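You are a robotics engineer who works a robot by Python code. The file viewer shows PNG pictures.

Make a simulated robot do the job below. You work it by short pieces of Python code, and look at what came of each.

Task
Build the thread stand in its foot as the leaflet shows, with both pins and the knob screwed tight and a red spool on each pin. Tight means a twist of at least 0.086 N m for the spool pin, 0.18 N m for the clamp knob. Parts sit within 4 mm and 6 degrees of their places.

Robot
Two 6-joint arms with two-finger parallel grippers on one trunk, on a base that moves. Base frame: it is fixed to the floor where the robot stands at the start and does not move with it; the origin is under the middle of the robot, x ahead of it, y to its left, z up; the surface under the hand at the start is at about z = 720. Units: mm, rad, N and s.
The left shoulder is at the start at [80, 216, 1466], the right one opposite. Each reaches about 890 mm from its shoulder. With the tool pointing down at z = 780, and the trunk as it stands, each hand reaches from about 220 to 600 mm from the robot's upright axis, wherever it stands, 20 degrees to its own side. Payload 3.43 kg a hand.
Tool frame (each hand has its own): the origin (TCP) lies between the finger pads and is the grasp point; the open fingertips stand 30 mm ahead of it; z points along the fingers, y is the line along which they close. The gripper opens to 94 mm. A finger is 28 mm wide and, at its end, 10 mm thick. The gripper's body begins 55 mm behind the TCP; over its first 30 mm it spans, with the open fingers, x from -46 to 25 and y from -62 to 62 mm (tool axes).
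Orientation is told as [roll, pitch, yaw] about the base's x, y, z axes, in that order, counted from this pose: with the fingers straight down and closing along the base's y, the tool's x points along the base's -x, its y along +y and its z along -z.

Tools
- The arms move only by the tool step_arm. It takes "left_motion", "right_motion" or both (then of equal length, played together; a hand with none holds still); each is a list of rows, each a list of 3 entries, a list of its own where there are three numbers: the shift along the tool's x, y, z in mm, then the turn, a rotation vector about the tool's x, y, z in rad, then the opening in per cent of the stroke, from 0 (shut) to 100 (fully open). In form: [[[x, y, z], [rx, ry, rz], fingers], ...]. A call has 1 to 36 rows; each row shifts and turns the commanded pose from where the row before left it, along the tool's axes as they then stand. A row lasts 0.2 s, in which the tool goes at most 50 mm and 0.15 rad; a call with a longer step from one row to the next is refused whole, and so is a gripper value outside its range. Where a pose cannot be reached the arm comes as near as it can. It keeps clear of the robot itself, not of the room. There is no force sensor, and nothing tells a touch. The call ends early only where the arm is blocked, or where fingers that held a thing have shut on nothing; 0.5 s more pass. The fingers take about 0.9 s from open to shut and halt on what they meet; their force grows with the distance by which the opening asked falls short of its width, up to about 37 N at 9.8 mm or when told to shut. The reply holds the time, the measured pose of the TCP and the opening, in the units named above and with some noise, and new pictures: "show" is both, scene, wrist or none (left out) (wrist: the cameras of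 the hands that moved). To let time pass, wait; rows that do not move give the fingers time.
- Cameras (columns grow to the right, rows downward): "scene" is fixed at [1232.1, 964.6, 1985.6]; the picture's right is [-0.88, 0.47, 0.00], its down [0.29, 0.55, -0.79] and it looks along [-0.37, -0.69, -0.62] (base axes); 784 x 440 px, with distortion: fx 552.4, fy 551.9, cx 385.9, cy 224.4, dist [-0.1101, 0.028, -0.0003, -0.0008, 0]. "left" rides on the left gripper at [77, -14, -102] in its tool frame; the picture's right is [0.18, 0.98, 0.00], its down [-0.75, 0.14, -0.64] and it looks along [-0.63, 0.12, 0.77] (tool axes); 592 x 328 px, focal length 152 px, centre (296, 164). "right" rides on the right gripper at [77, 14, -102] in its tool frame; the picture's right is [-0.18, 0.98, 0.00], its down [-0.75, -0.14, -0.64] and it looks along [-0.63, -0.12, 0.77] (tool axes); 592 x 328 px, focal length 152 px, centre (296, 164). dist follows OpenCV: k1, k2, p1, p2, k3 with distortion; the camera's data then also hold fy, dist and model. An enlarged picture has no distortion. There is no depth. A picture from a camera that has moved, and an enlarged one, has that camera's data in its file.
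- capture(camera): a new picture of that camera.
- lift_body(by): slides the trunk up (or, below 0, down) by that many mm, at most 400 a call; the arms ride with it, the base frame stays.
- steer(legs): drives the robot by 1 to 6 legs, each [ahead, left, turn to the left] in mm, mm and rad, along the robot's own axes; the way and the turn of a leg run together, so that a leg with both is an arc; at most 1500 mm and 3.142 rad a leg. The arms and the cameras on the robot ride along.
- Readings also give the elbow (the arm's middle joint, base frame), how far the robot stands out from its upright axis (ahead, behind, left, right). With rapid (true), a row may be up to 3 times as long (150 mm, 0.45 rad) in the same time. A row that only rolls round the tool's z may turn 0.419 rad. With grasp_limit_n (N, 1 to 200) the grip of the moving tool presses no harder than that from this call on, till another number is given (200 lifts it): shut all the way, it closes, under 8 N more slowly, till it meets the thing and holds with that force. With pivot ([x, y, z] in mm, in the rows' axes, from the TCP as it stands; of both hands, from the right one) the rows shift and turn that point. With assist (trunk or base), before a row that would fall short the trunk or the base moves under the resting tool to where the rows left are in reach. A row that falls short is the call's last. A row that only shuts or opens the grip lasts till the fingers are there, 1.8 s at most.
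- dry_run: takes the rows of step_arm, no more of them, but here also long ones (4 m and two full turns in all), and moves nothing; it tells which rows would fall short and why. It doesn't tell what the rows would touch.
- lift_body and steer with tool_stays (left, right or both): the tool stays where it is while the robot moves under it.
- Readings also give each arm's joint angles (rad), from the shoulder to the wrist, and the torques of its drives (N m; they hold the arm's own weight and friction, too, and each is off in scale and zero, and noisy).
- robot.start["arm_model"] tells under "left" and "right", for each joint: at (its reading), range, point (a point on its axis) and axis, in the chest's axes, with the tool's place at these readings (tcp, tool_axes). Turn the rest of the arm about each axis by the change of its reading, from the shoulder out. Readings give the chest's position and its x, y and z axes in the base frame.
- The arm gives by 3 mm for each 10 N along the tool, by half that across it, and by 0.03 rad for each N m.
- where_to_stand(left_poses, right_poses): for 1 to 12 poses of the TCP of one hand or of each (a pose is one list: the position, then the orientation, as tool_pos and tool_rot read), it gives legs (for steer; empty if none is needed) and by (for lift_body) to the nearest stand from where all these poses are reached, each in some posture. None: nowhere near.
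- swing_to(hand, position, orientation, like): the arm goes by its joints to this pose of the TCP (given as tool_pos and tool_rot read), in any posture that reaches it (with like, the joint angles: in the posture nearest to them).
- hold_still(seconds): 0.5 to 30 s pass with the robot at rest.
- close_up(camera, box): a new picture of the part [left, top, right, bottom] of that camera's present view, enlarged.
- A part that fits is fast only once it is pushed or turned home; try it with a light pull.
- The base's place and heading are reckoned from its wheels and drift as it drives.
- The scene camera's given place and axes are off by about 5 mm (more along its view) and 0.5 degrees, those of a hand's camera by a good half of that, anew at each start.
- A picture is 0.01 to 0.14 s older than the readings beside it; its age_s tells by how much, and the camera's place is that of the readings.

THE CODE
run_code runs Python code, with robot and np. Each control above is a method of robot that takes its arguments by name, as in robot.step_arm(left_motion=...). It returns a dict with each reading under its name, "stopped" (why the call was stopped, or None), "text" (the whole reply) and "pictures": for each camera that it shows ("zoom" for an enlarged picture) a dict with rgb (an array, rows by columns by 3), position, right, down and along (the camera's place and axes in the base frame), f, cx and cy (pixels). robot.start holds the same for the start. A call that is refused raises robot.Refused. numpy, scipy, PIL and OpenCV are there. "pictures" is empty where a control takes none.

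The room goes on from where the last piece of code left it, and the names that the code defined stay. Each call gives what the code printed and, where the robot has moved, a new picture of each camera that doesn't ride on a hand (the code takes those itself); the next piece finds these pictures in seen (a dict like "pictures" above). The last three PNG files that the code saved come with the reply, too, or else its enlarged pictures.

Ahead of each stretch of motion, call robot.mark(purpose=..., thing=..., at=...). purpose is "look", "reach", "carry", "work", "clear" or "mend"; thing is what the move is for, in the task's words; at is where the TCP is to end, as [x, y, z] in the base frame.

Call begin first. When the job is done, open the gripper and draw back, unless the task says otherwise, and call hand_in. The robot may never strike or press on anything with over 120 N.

Request:
begin()

```text
The code runs in /workdir/runs/start0.
time_s: 0.0
left_tool_pos: [531.1, -0.5, 1054.3]
left_tool_rot: [-0.001, 0.0, -0.001]
left_gripper_width: 94.2
left_joint angles: [-0.445, 0.469, 0.0, 1.538, 0.0, -2.005, 0.445]
left_joint torques: [-0.05, 16.43, 0.1, 7.38, 0.03, -0.05, 0.06]
left_elbow: [256.2, 133.3, 1158.7]
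right_tool_pos: [342.9, -418.1, 952.8]
right_tool_rot: [0.0, -0.001, -0.001]
right_gripper_width: 94.0
right_joint angles: [0.653, -0.054, 0.0, 1.916, 0.0, -1.862, -0.653]
right_joint torques: [-0.08, 7.98, -0.22, 7.31, -0.04, 0.0, 0.0]
right_elbow: [94.6, -224.7, 1101.4]
trunk travel left (down, up): [-798.0, 42.0]
robot x, y, heading: [-4.3, 2.8, -0.001]
stands out: [584.0, 332.0, 309.0, 480.0]
chest position: [0.6, -0.0, 1466.1]
chest axes: [[1.0, 0.0, -0.0002], [0.0, 1.0, 0.0001], [0.0002, -0.0001, 1.0]]
at 0 s; pictures: scene
```

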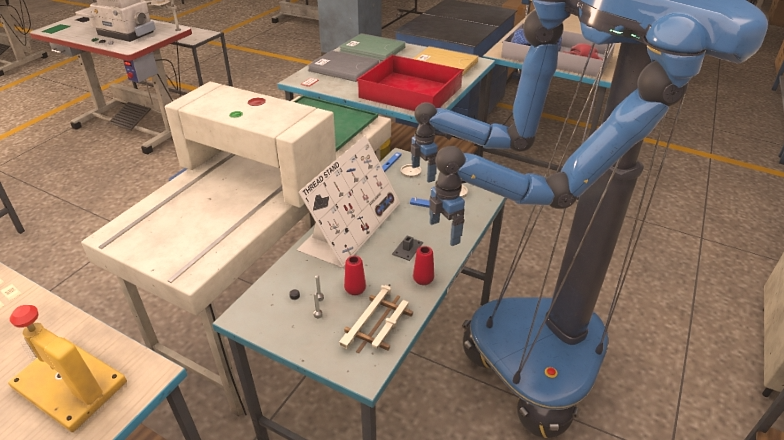

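```python
from PIL import Image
import json
print(robot.start.keys())
print(robot.start['arm_model'])
def save(p,name,scale=1):
    im=Image.fromarray(p['rgb'])
    if scale!=1: im=im.resize((int(im.width*scale),int(im.height*scale)),Image.LANCZOS)
    im.save(name)
r=robot.close_up(camera='scene',box=[290,130,420,270]); z=r['pictures']['zoom']; print(r['text']); print({k:v for k,v in z.items() if k!='rgb'}, z['rgb'].shape)
save(z,'a.png')
r=robot.capture(camera='left'); print(r['text']); L0=r['pictures']['left']; save(L0,'b.png',2)
r=robot.capture(camera='right'); R0=r['pictures']['right']; save(R0,'c.png',2)
print({k:v for k,v in L0.items() if k!='rgb'})
```

```text
dict_keys(['stopped', 'text', 'time_s', 'left_tool_pos', 'left_tool_rot', 'left_gripper_width', 'left_joint angles', 'left_joint torques', 'left_elbow', 'right_tool_pos', 'right_tool_rot', 'right_gripper_width', 'right_joint angles', 'right_joint torques', 'right_elbow', 'trunk travel left (down, up)', 'robot x, y, heading', 'stands out', 'chest position', 'chest axes', 'pictures', 'arm_model'])
{'left': {'at': [-0.44471, 0.46862, 0.0, 1.53764, 0.0, -2.00626, 0.44471], 'range': [[-1.8675, 1.8675], [-1.15192, 2.16421], [0.0, 0.0], [0.03491, 2.56563], [-2.86234, 2.86234], [-2.00713, 2.00713], [-3.00197, 3.00197]], 'point': [[79.7, 215.8, 102.1], [79.7, 215.7, 0.2], [124.1, 194.6, -96.8], [257.4, 131.1, -306.4], [354.6, 84.7, -297.1], [531.4, 0.5, -205.9], [531.4, 0.5, -275.9]], 'axis': [[-0.0002, 0.0001, 1.0], [-0.4302, -0.9027, 0.0], [0.0, 0.0, 0.0], [-0.4302, -0.9027, 0.0], [-0.8184, 0.3901, -0.422], [-0.4302, -0.9027, -0.0001], [-0.0002, 0.0, 1.0]], 'slides': [False, False, False, False, False, False, False], 'tcp': [531.4, 0.5, -410.9], 'tool_axes': [[-1.0, 0.0, -0.0002], [0.0, 1.0, 0.0], [0.0002, 0.0, -1.0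]]}, 'right': {'at': [0.65258, -0.05428, 0.0, 1.9162, -0.0007, -1.86139, -0.65293], 'range': [[-1.8675, 1.8675], [-1.15192, 2.16421], [0.0, 0.0], [0.03491, 2.56563], [-2.86234, 2.86234], [-2.00713, 2.00713], [-3.00197, 3.00197]], 'point': [[79.7, -215.5, 102.1], [79.7, -215.5, 0.2], [75.1, -211.9, -108.3], [93.5, -226.1, -363.7], [179.3, -291.6, -369.9], [343.7, -417.2, -307.9], [343.7, -417.3, -377.9]], 'axis': [[0.0002, -0.0001, -1.0], [-0.6072, -0.7945, -0.0001], [0.0, 0.0, 0.0], [-0.6072, -0.7945, -0.0001], [0.761, -0.5816, 0.2873], [-0.6074, -0.7944, 0.0007], [0.0002, -0.001, -1.0]], 'slides': [False, False, False, False, False, False, False], 'tcp': [343.7, -417.4, -512.9], 'tool_axes': [[-1.0, -0.0002, -0.0002], [-0.0002, 1.0, -0.001], [0.0002, -0.001, -1.0]]}}
3.15 times; it has an f, cx and cy of its own
{'position': array([1232.1,  964.6, 1985.6]), 'right': array([-0.8839,  0.4676,  0.    ]), 'down': array([ 0.289 ,  0.5463, -0.7862]), 'along': array([-0.3676, -0.6949, -0.618 ]), 'f': 1737.7, 'cx': 489.7, 'cy': 299.0, 'age_s': 0.05} (443, 784, 3)
taken
{'position': array([ 453.8,  -14.1, 1155.8]), 'right': array([-1.836e-01,  9.830e-01,  5.000e-04]), 'down': array([0.7528, 0.1403, 0.6431]), 'along': array([ 0.6321,  0.1185, -0.7658]), 'f': 152.3, 'cx': 296.0, 'cy': 164.0, 'age_s': 0.028}
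at 0 s; pictures: a.png, b.png, c.png
```

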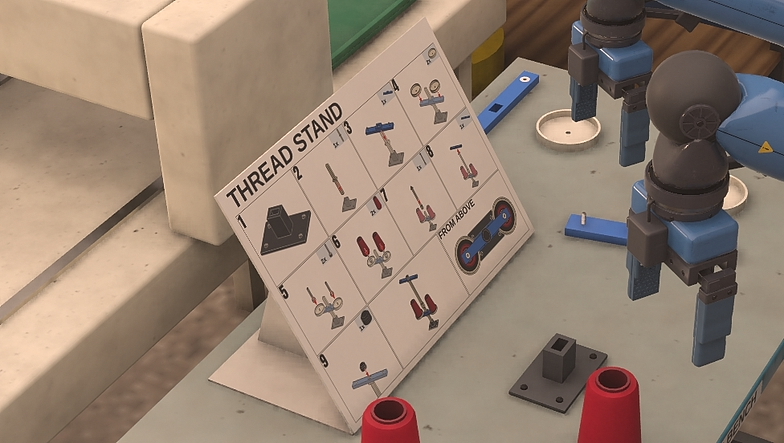

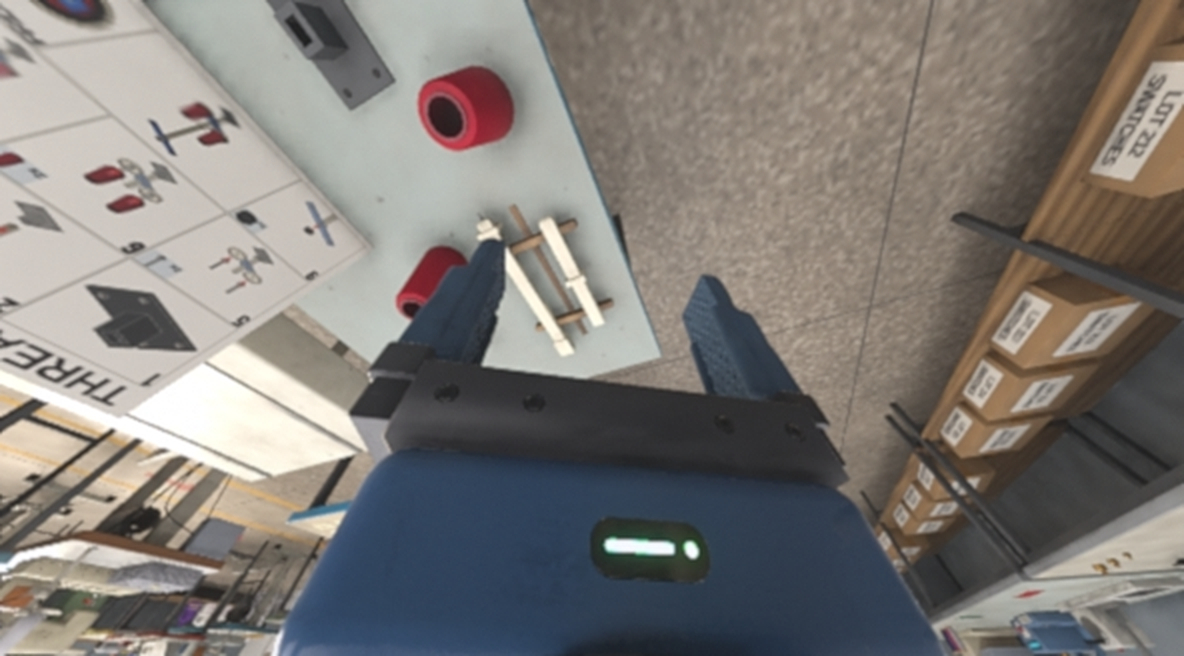

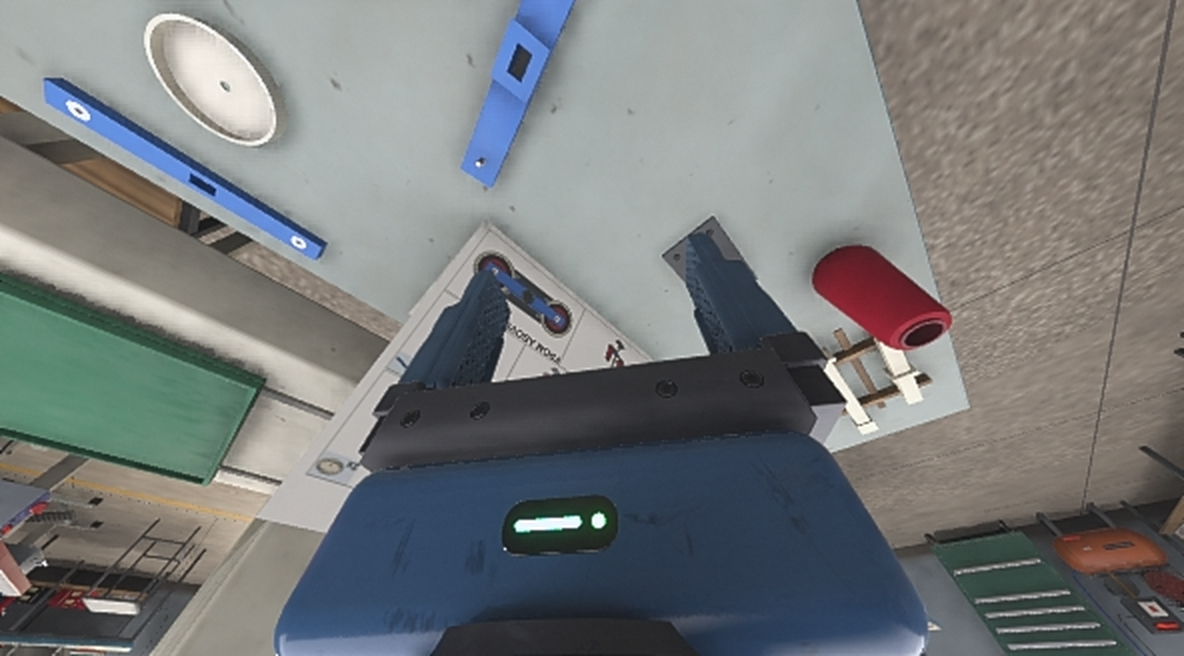

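```python
import cv2
def zoom(cam,box):
    r=robot.close_up(camera=cam,box=box); return r['pictures']['zoom']
def ray(p,u,v):
    d=p['along']+p['right']*(u-p['cx'])/p['f']+p['down']*(v-p['cy'])/p.get('fy',p['f'])
    return d/np.linalg.norm(d)
def proj(p,X):
    d=np.array(X,float)-p['position']
    zz=d@p['along']
    return np.stack([p['cx']+p['f']*(d@p['right'])/zz,p['cy']+p['f']*(d@p['down'])/zz],-1)
def onz(p,u,v,zz):
    d=ray(p,u,v); return p['position']+d*(zz-p['position'][2])/d[2]
Z1=z
# leaflet corners in z
src=np.array([[215,195],[425,18],[535,232],[352,434]],float)
def rect(p,srcp,src,W=1600,H=1200):
    pts=np.array([proj(p,srcp['position']+1500*ray(srcp,*s)) for s in src],np.float32)
    M=cv2.getPerspectiveTransform(pts,np.array([[0,0],[W,0],[W,H],[0,H]],np.float32))
    im=cv2.warpPerspective(p['rgb'],M,(W,H),flags=cv2.INTER_CUBIC)
    m=cv2.warpPerspective(np.ones(p['rgb'].shape[:2],np.float32),M,(W,H))
    return im,m
acc=0;wt=0
for box in [[295,135,425,208],[295,165,425,238],[295,195,425,268]]:
    for k in range(3):
        p=zoom('scene',[b+0.3*k for b in box]); im,m=rect(p,Z1,src); m=(m>0.999)*1.0
        acc=acc+im*m[...,None]; wt=wt+m
print(p['f'],p['rgb'].shape)
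out=(acc/np.maximum(wt,1e-6)[...,None]).clip(0,255).astype(np.uint8)
Image.fromarray(out).save('a.png')
```

```text
3324.0 (443, 784, 3)
at 0 s; pictures: a.png
```

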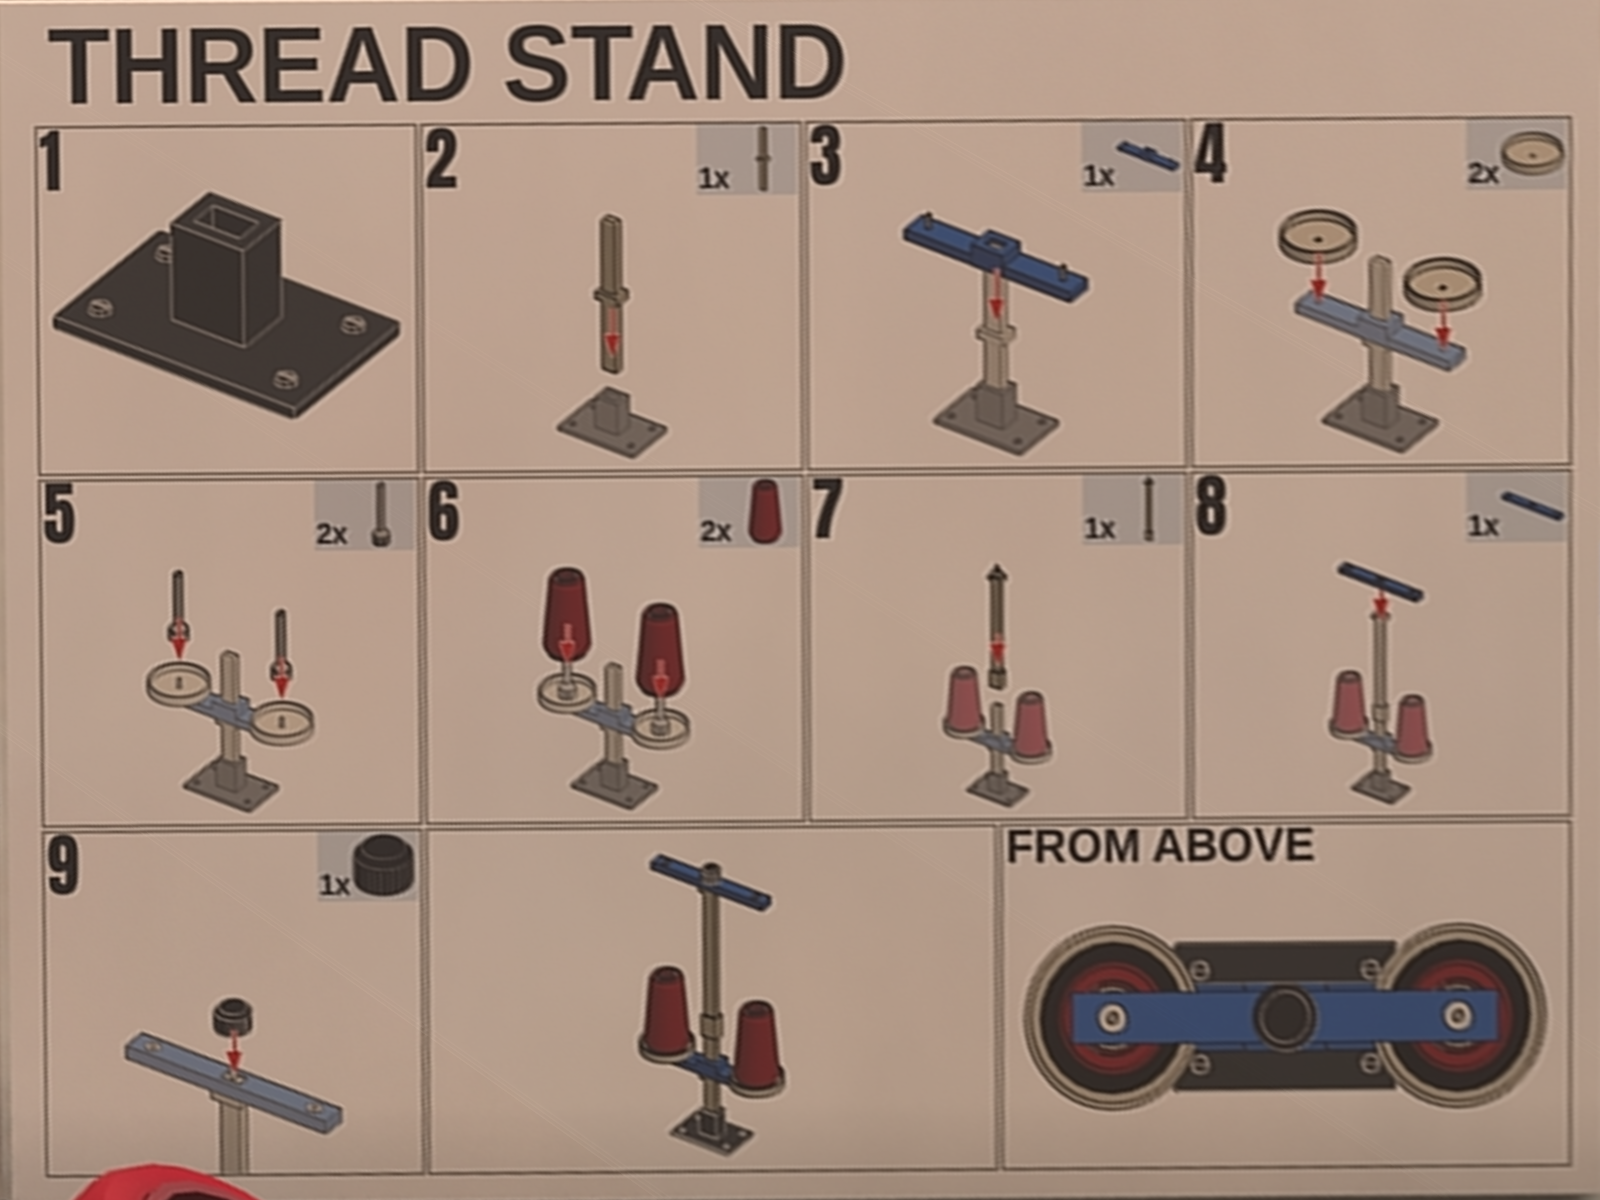

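```python
ZA=zoom('scene',[305,280,435,353]); save(ZA,'a.png',2)
ZB=zoom('scene',[270,255,400,328]); save(ZB,'b.png',2)
ZC=zoom('scene',[335,220,465,293]); save(ZC,'c.png',2)
```

```text
at 0 s; pictures: a.png, b.png, c.png
```

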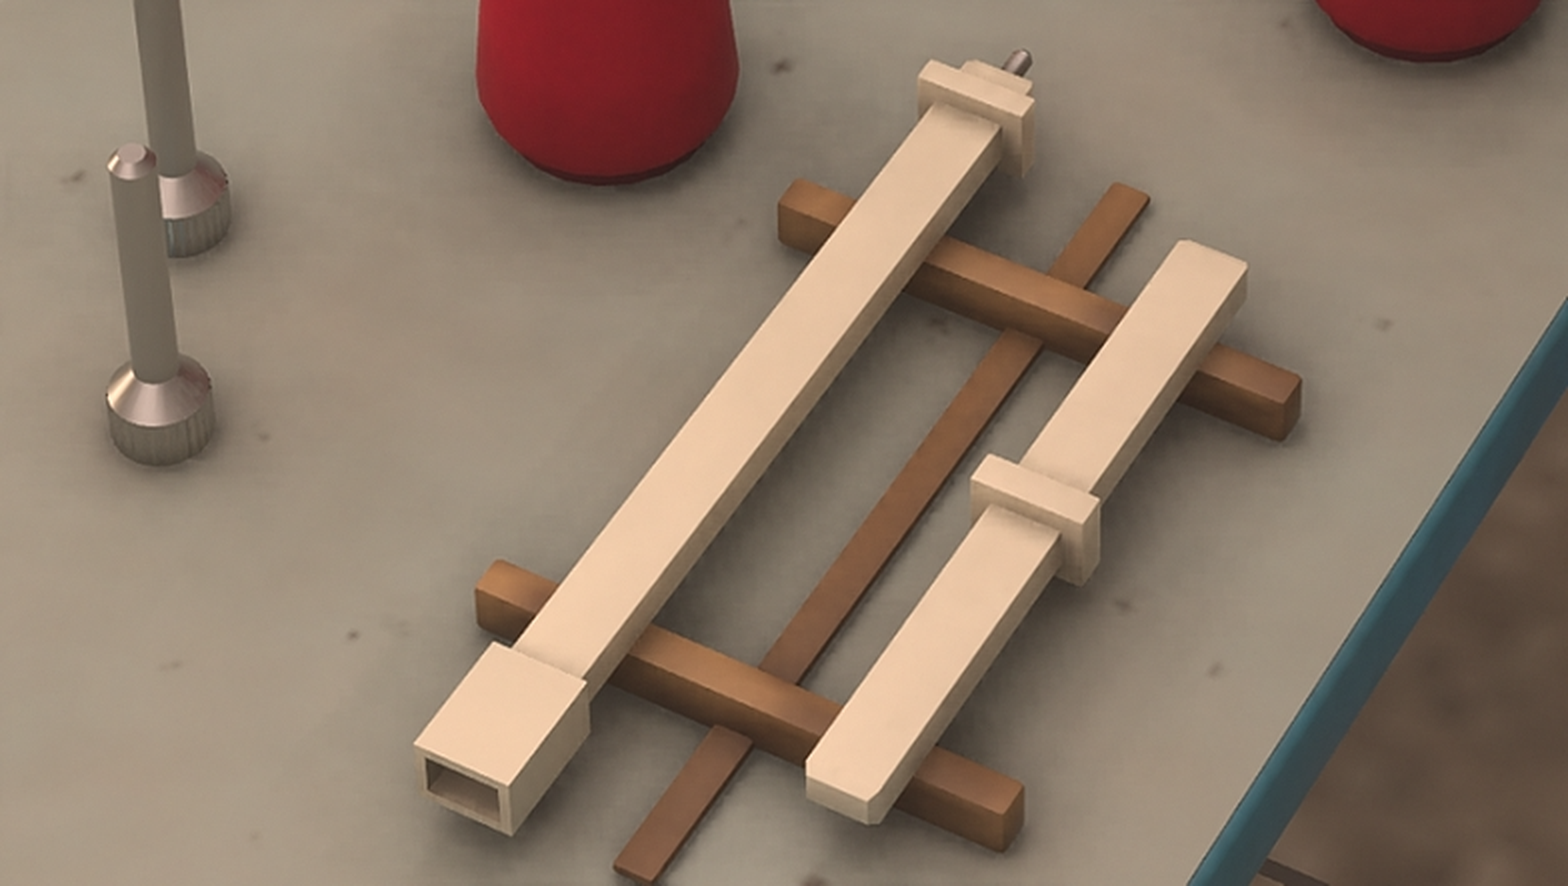

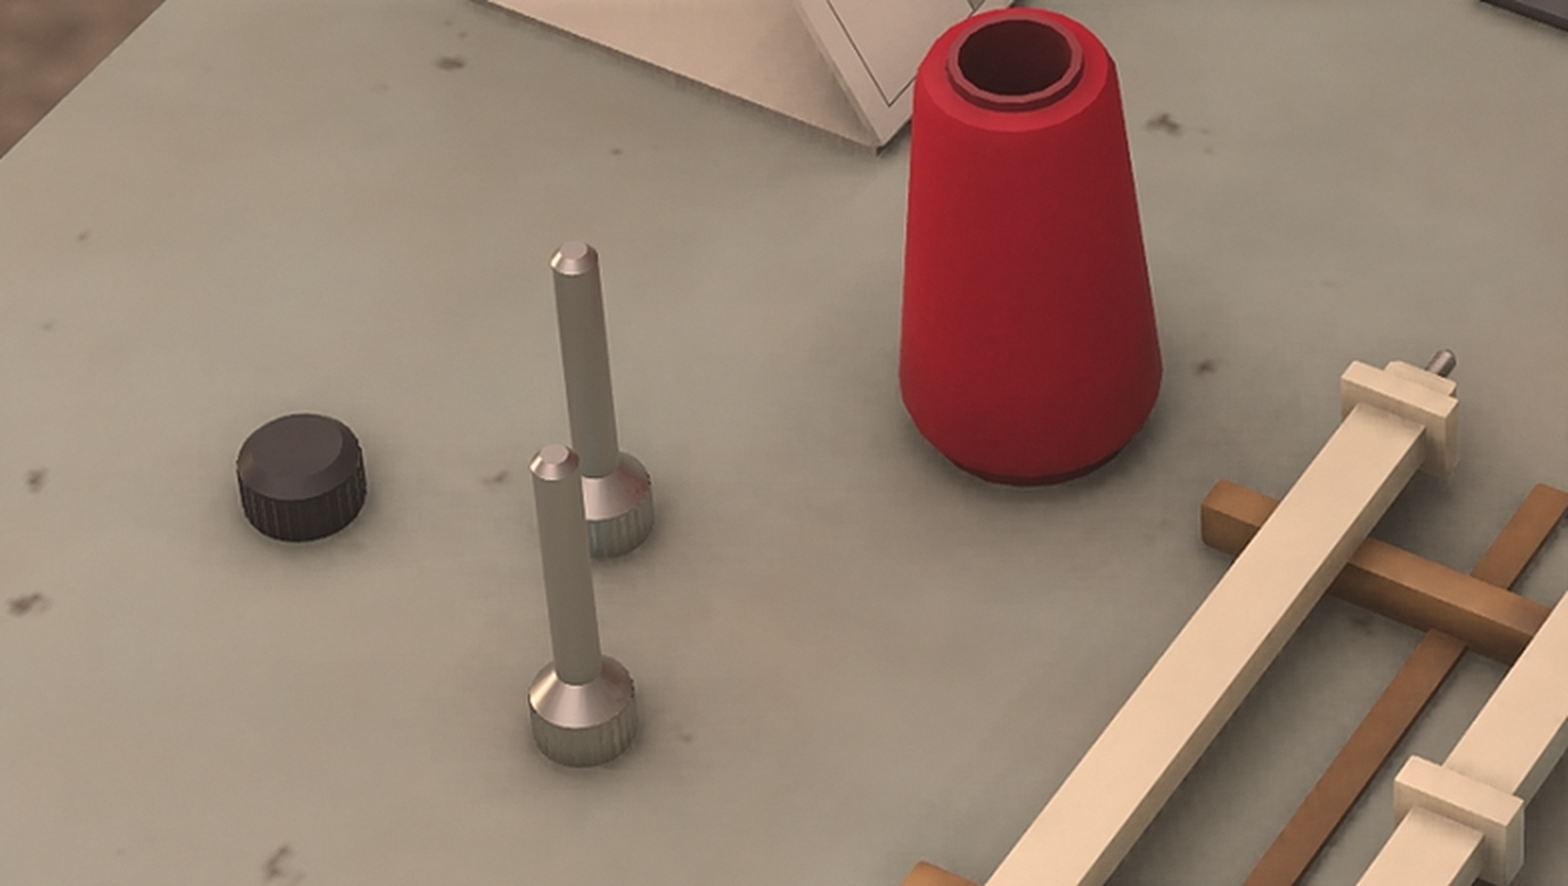

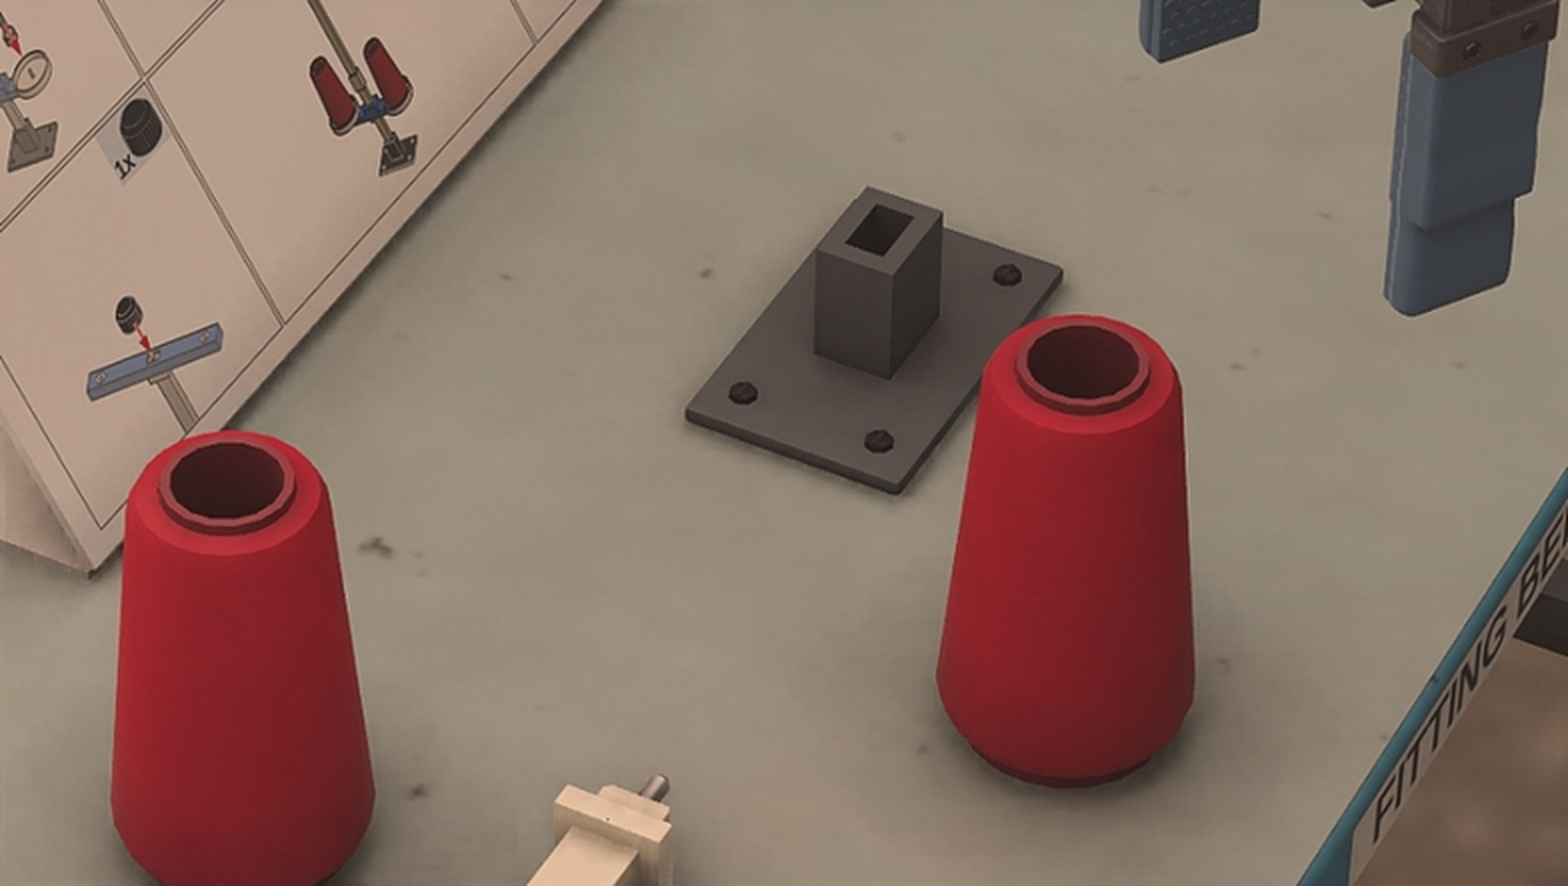

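```python
ZD=zoom('scene',[365,140,495,213]); save(ZD,'a.png',2)
RA=zoom('right',[170,0,350,100]); save(RA,'b.png',2); print(RA['f'],RA['rgb'].shape)
RB=zoom('right',[0,0,240,133]); save(RB,'c.png',2)
```

```text
499.5 (328, 592, 3)
at 0 s; pictures: a.png, b.png, c.png
```

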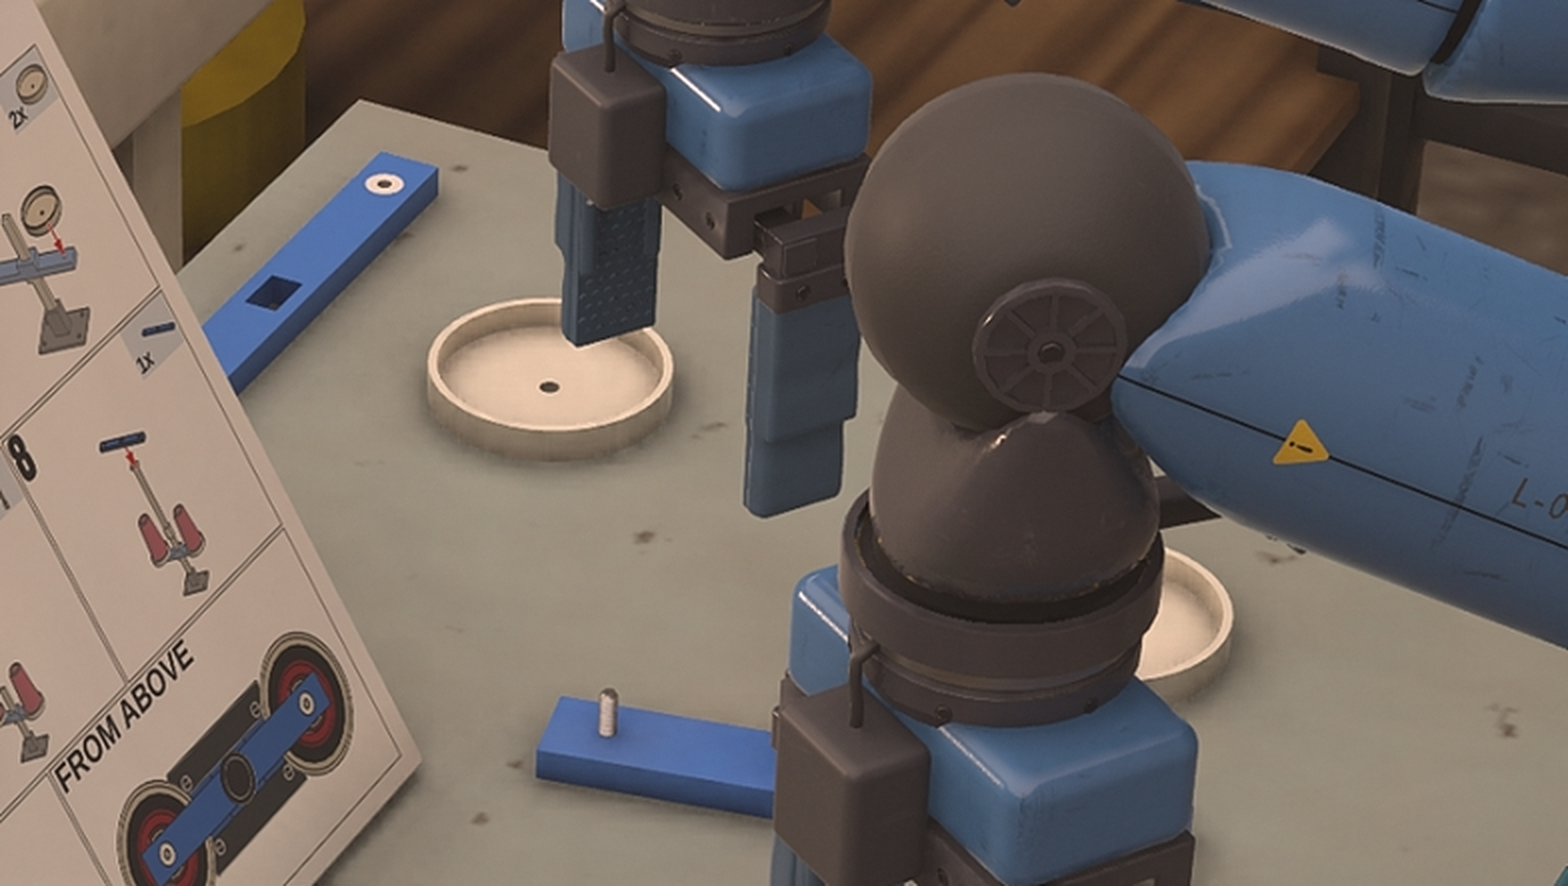

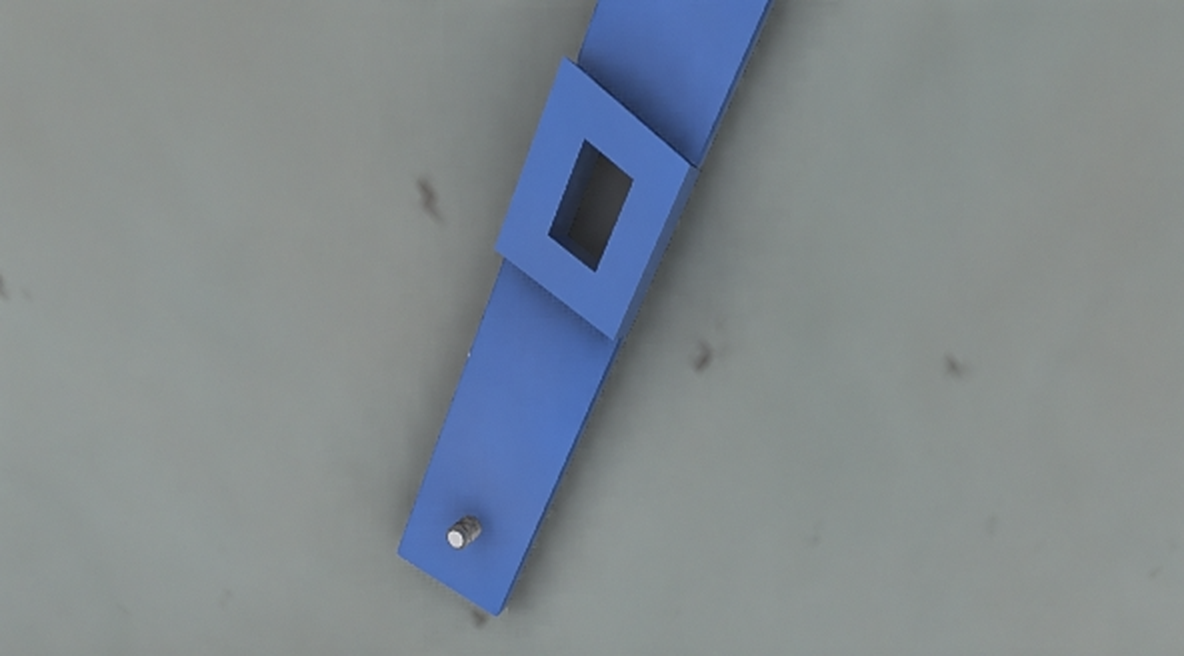

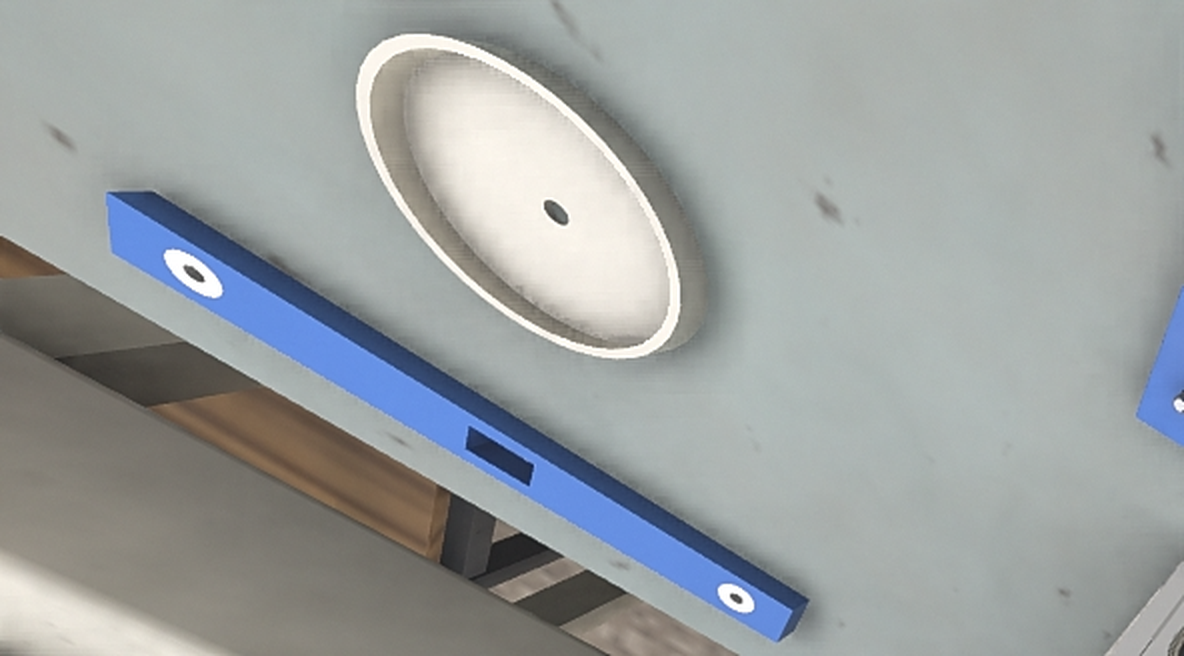

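```python
ZW=zoom('scene',[200,135,520,410]); print(ZW['rgb'].shape,ZW['f'])
def ortho(p,xr,yr,zz,s=1.0,grid=50):
    # image: up = +x, left = +y
    xs=np.arange(xr[1],xr[0],-1/s); ys=np.arange(yr[1],yr[0],-1/s)
    X,Y=np.meshgrid(xs,ys,indexing='ij')
    P=np.stack([X,Y,np.full_like(X,zz)],-1)
    uv=proj(p,P).astype(np.float32)
    behind=((P-p['position'])@p['along'])<0
    im=cv2.remap(p['rgb'],uv[...,0],uv[...,1],cv2.INTER_CUBIC); im[behind]=0
    im=np.ascontiguousarray(im)
    if grid:
        ov=im.copy()
        for x in range(int(np.ceil(xr[0]/grid))*grid,int(xr[1])+1,grid):
            r_=int(round((xr[1]-x)*s)); cv2.line(ov,(0,r_),(im.shape[1],r_),(0,255,0),1); 
        for y in range(int(np.ceil(yr[0]/grid))*grid,int(yr[1])+1,grid):
            c=int(round((yr[1]-y)*s)); cv2.line(ov,(c,0),(c,im.shape[0]),(0,255,0),1)
        im=cv2.addWeighted(im,0.7,ov,0.3,0)
        for x in range(int(np.ceil(xr[0]/grid))*grid,int(xr[1])+1,grid):
            r_=int(round((xr[1]-x)*s)); cv2.putText(im,str(x),(0,r_-2),0,0.45,(255,255,0),1)
        for y in range(int(np.ceil(yr[0]/grid))*grid,int(yr[1])+1,grid):
            c=int(round((yr[1]-y)*s)); cv2.putText(im,str(y),(c+2,12),0,0.45,(255,255,0),1)
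    return im
Image.fromarray(ortho(ZW,(-100,1100),(-900,600),720,1.0,100)).save('a.png')
LA=zoom('left',[110,0,290,100]); save(LA,'b.png',2)
LB=zoom('left',[190,90,370,190]); save(LB,'c.png',2)
```

```text
(443, 784, 3) 870.8
at 0 s; pictures: a.png, b.png, c.png
```

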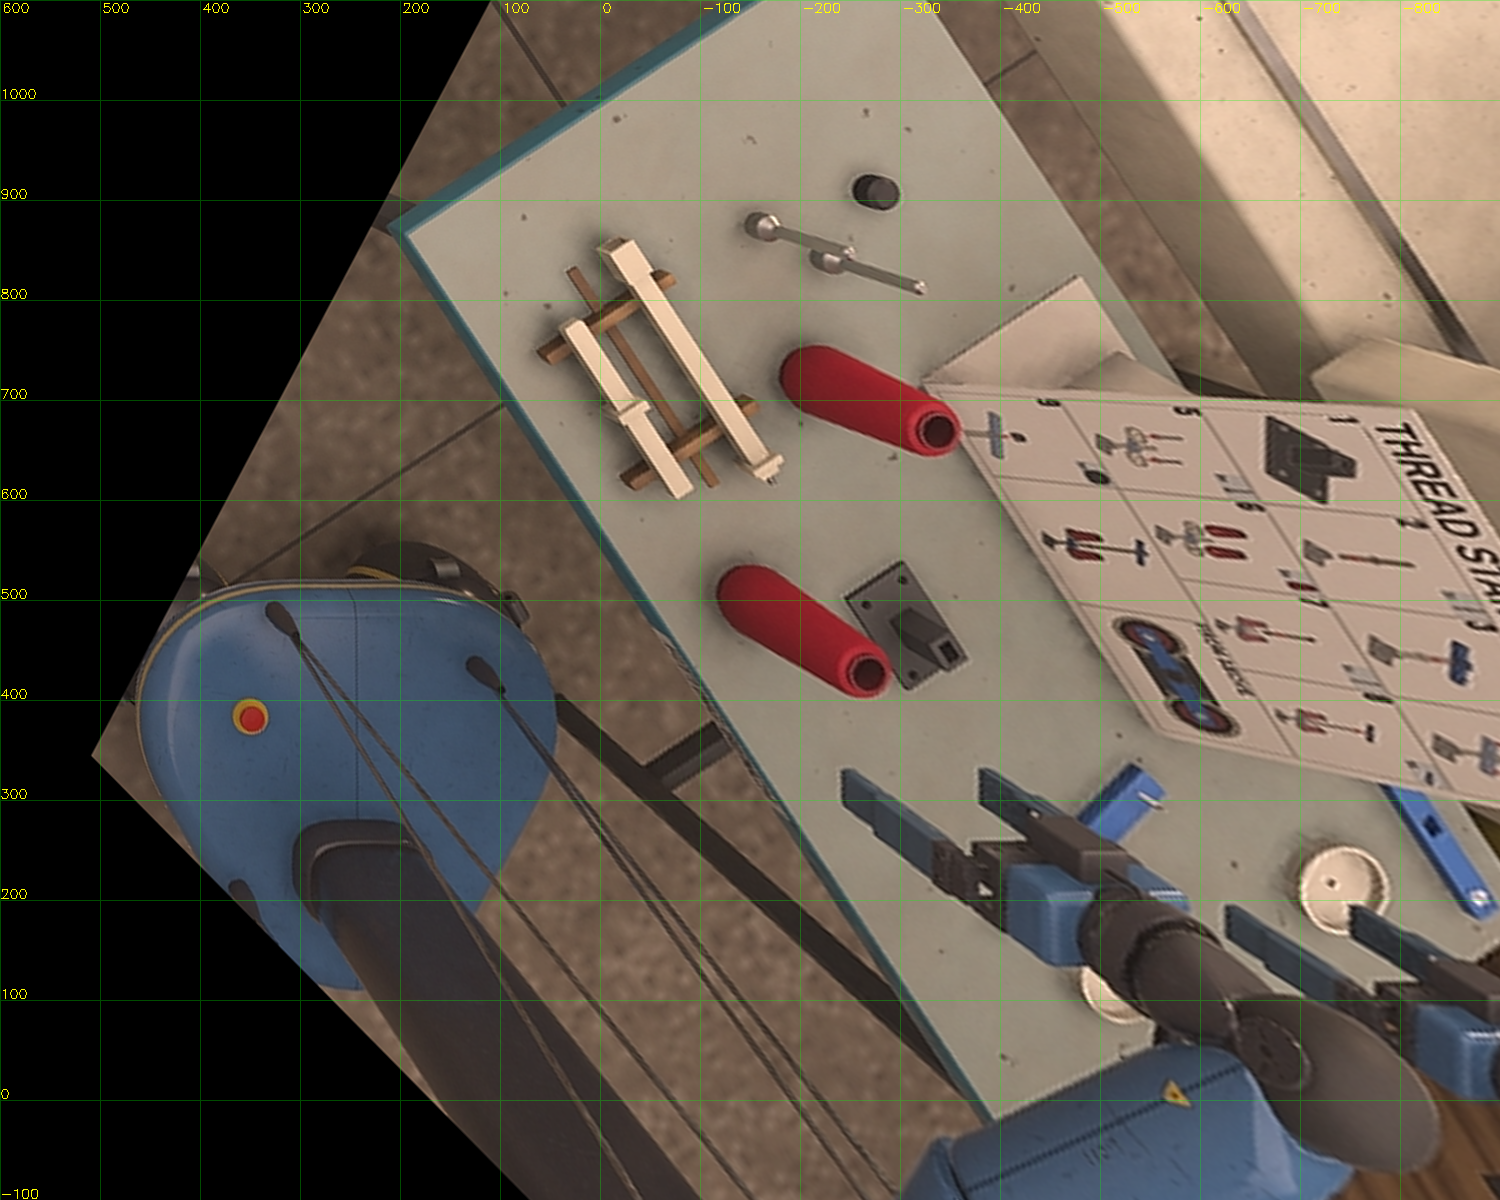

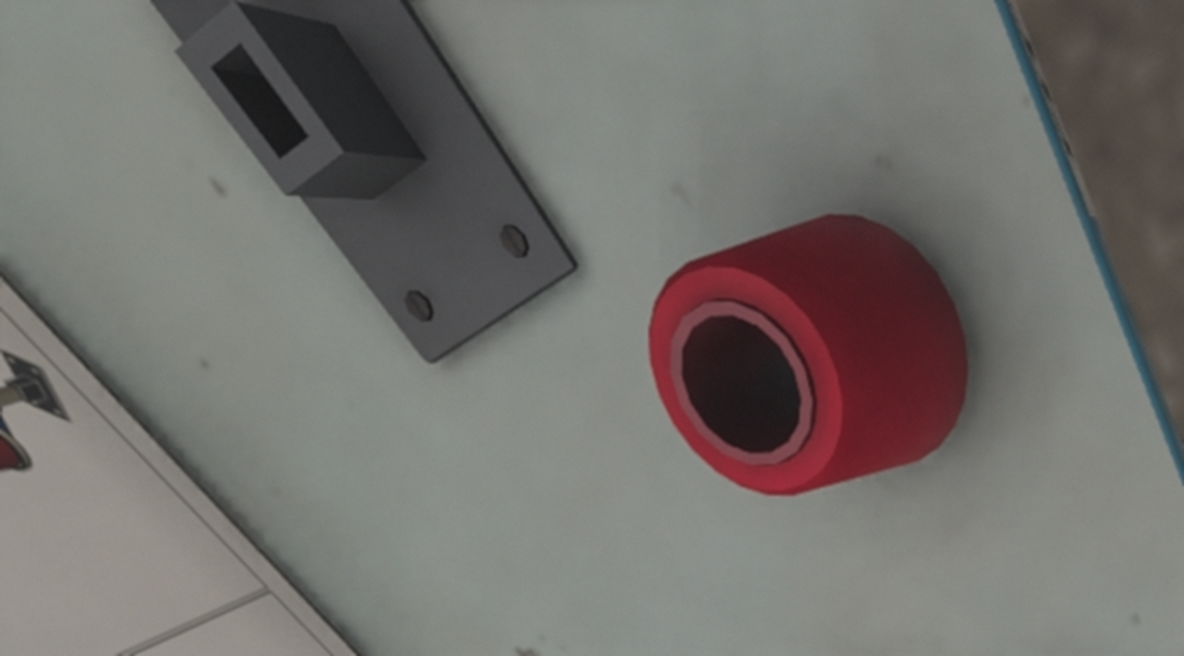

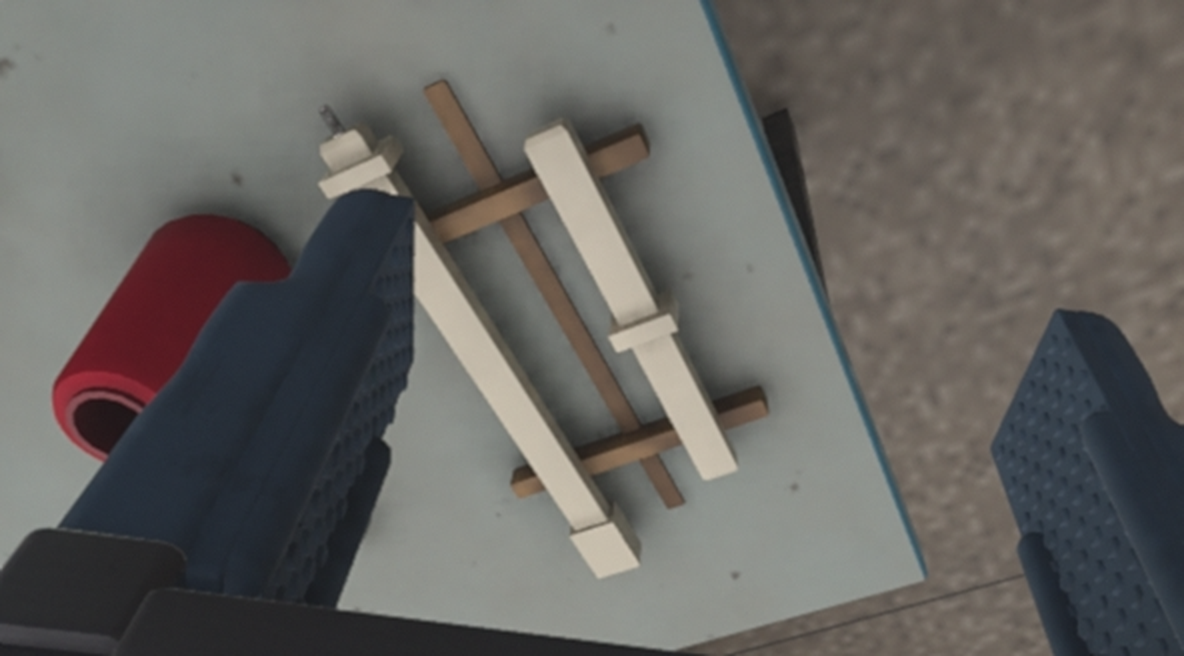

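```python
np.set_printoptions(precision=4,suppress=True,linewidth=160)
import time
for k in range(5):
    t=time.time(); r=robot.capture(camera='left'); p=r['pictures']['left']; print(p['position'],p['along'],p['right'],time.time()-t)
print(r.keys())
p=zoom('scene',[380,230,720,440]); save(p,'a.png',2)
p=zoom('scene',[420,0,784,240]); save(p,'b.png',2)
RC=zoom('right',[320,90,500,220]); save(RC,'c.png',2)
```

```text
[ 453.8  -14.1 1155.8] [ 0.6321  0.1185 -0.7658] [-0.1836  0.983   0.0005] 1.0411150455474854
[ 453.8  -14.1 1155.8] [ 0.6321  0.1185 -0.7658] [-0.1836  0.983   0.0005] 0.7405099868774414
[ 453.8  -14.1 1155.8] [ 0.6321  0.1185 -0.7658] [-0.1836  0.983   0.0005] 0.35599803924560547
[ 453.8  -14.1 1155.8] [ 0.6321  0.1185 -0.7658] [-0.1836  0.983   0.0005] 0.3265836238861084
[ 453.8  -14.1 1155.8] [ 0.6321  0.1185 -0.7658] [-0.1836  0.983   0.0005] 0.33096837997436523
dict_keys(['stopped', 'text', 'taken', 'pictures'])
at 0 s; pictures: a.png, b.png, c.png
```

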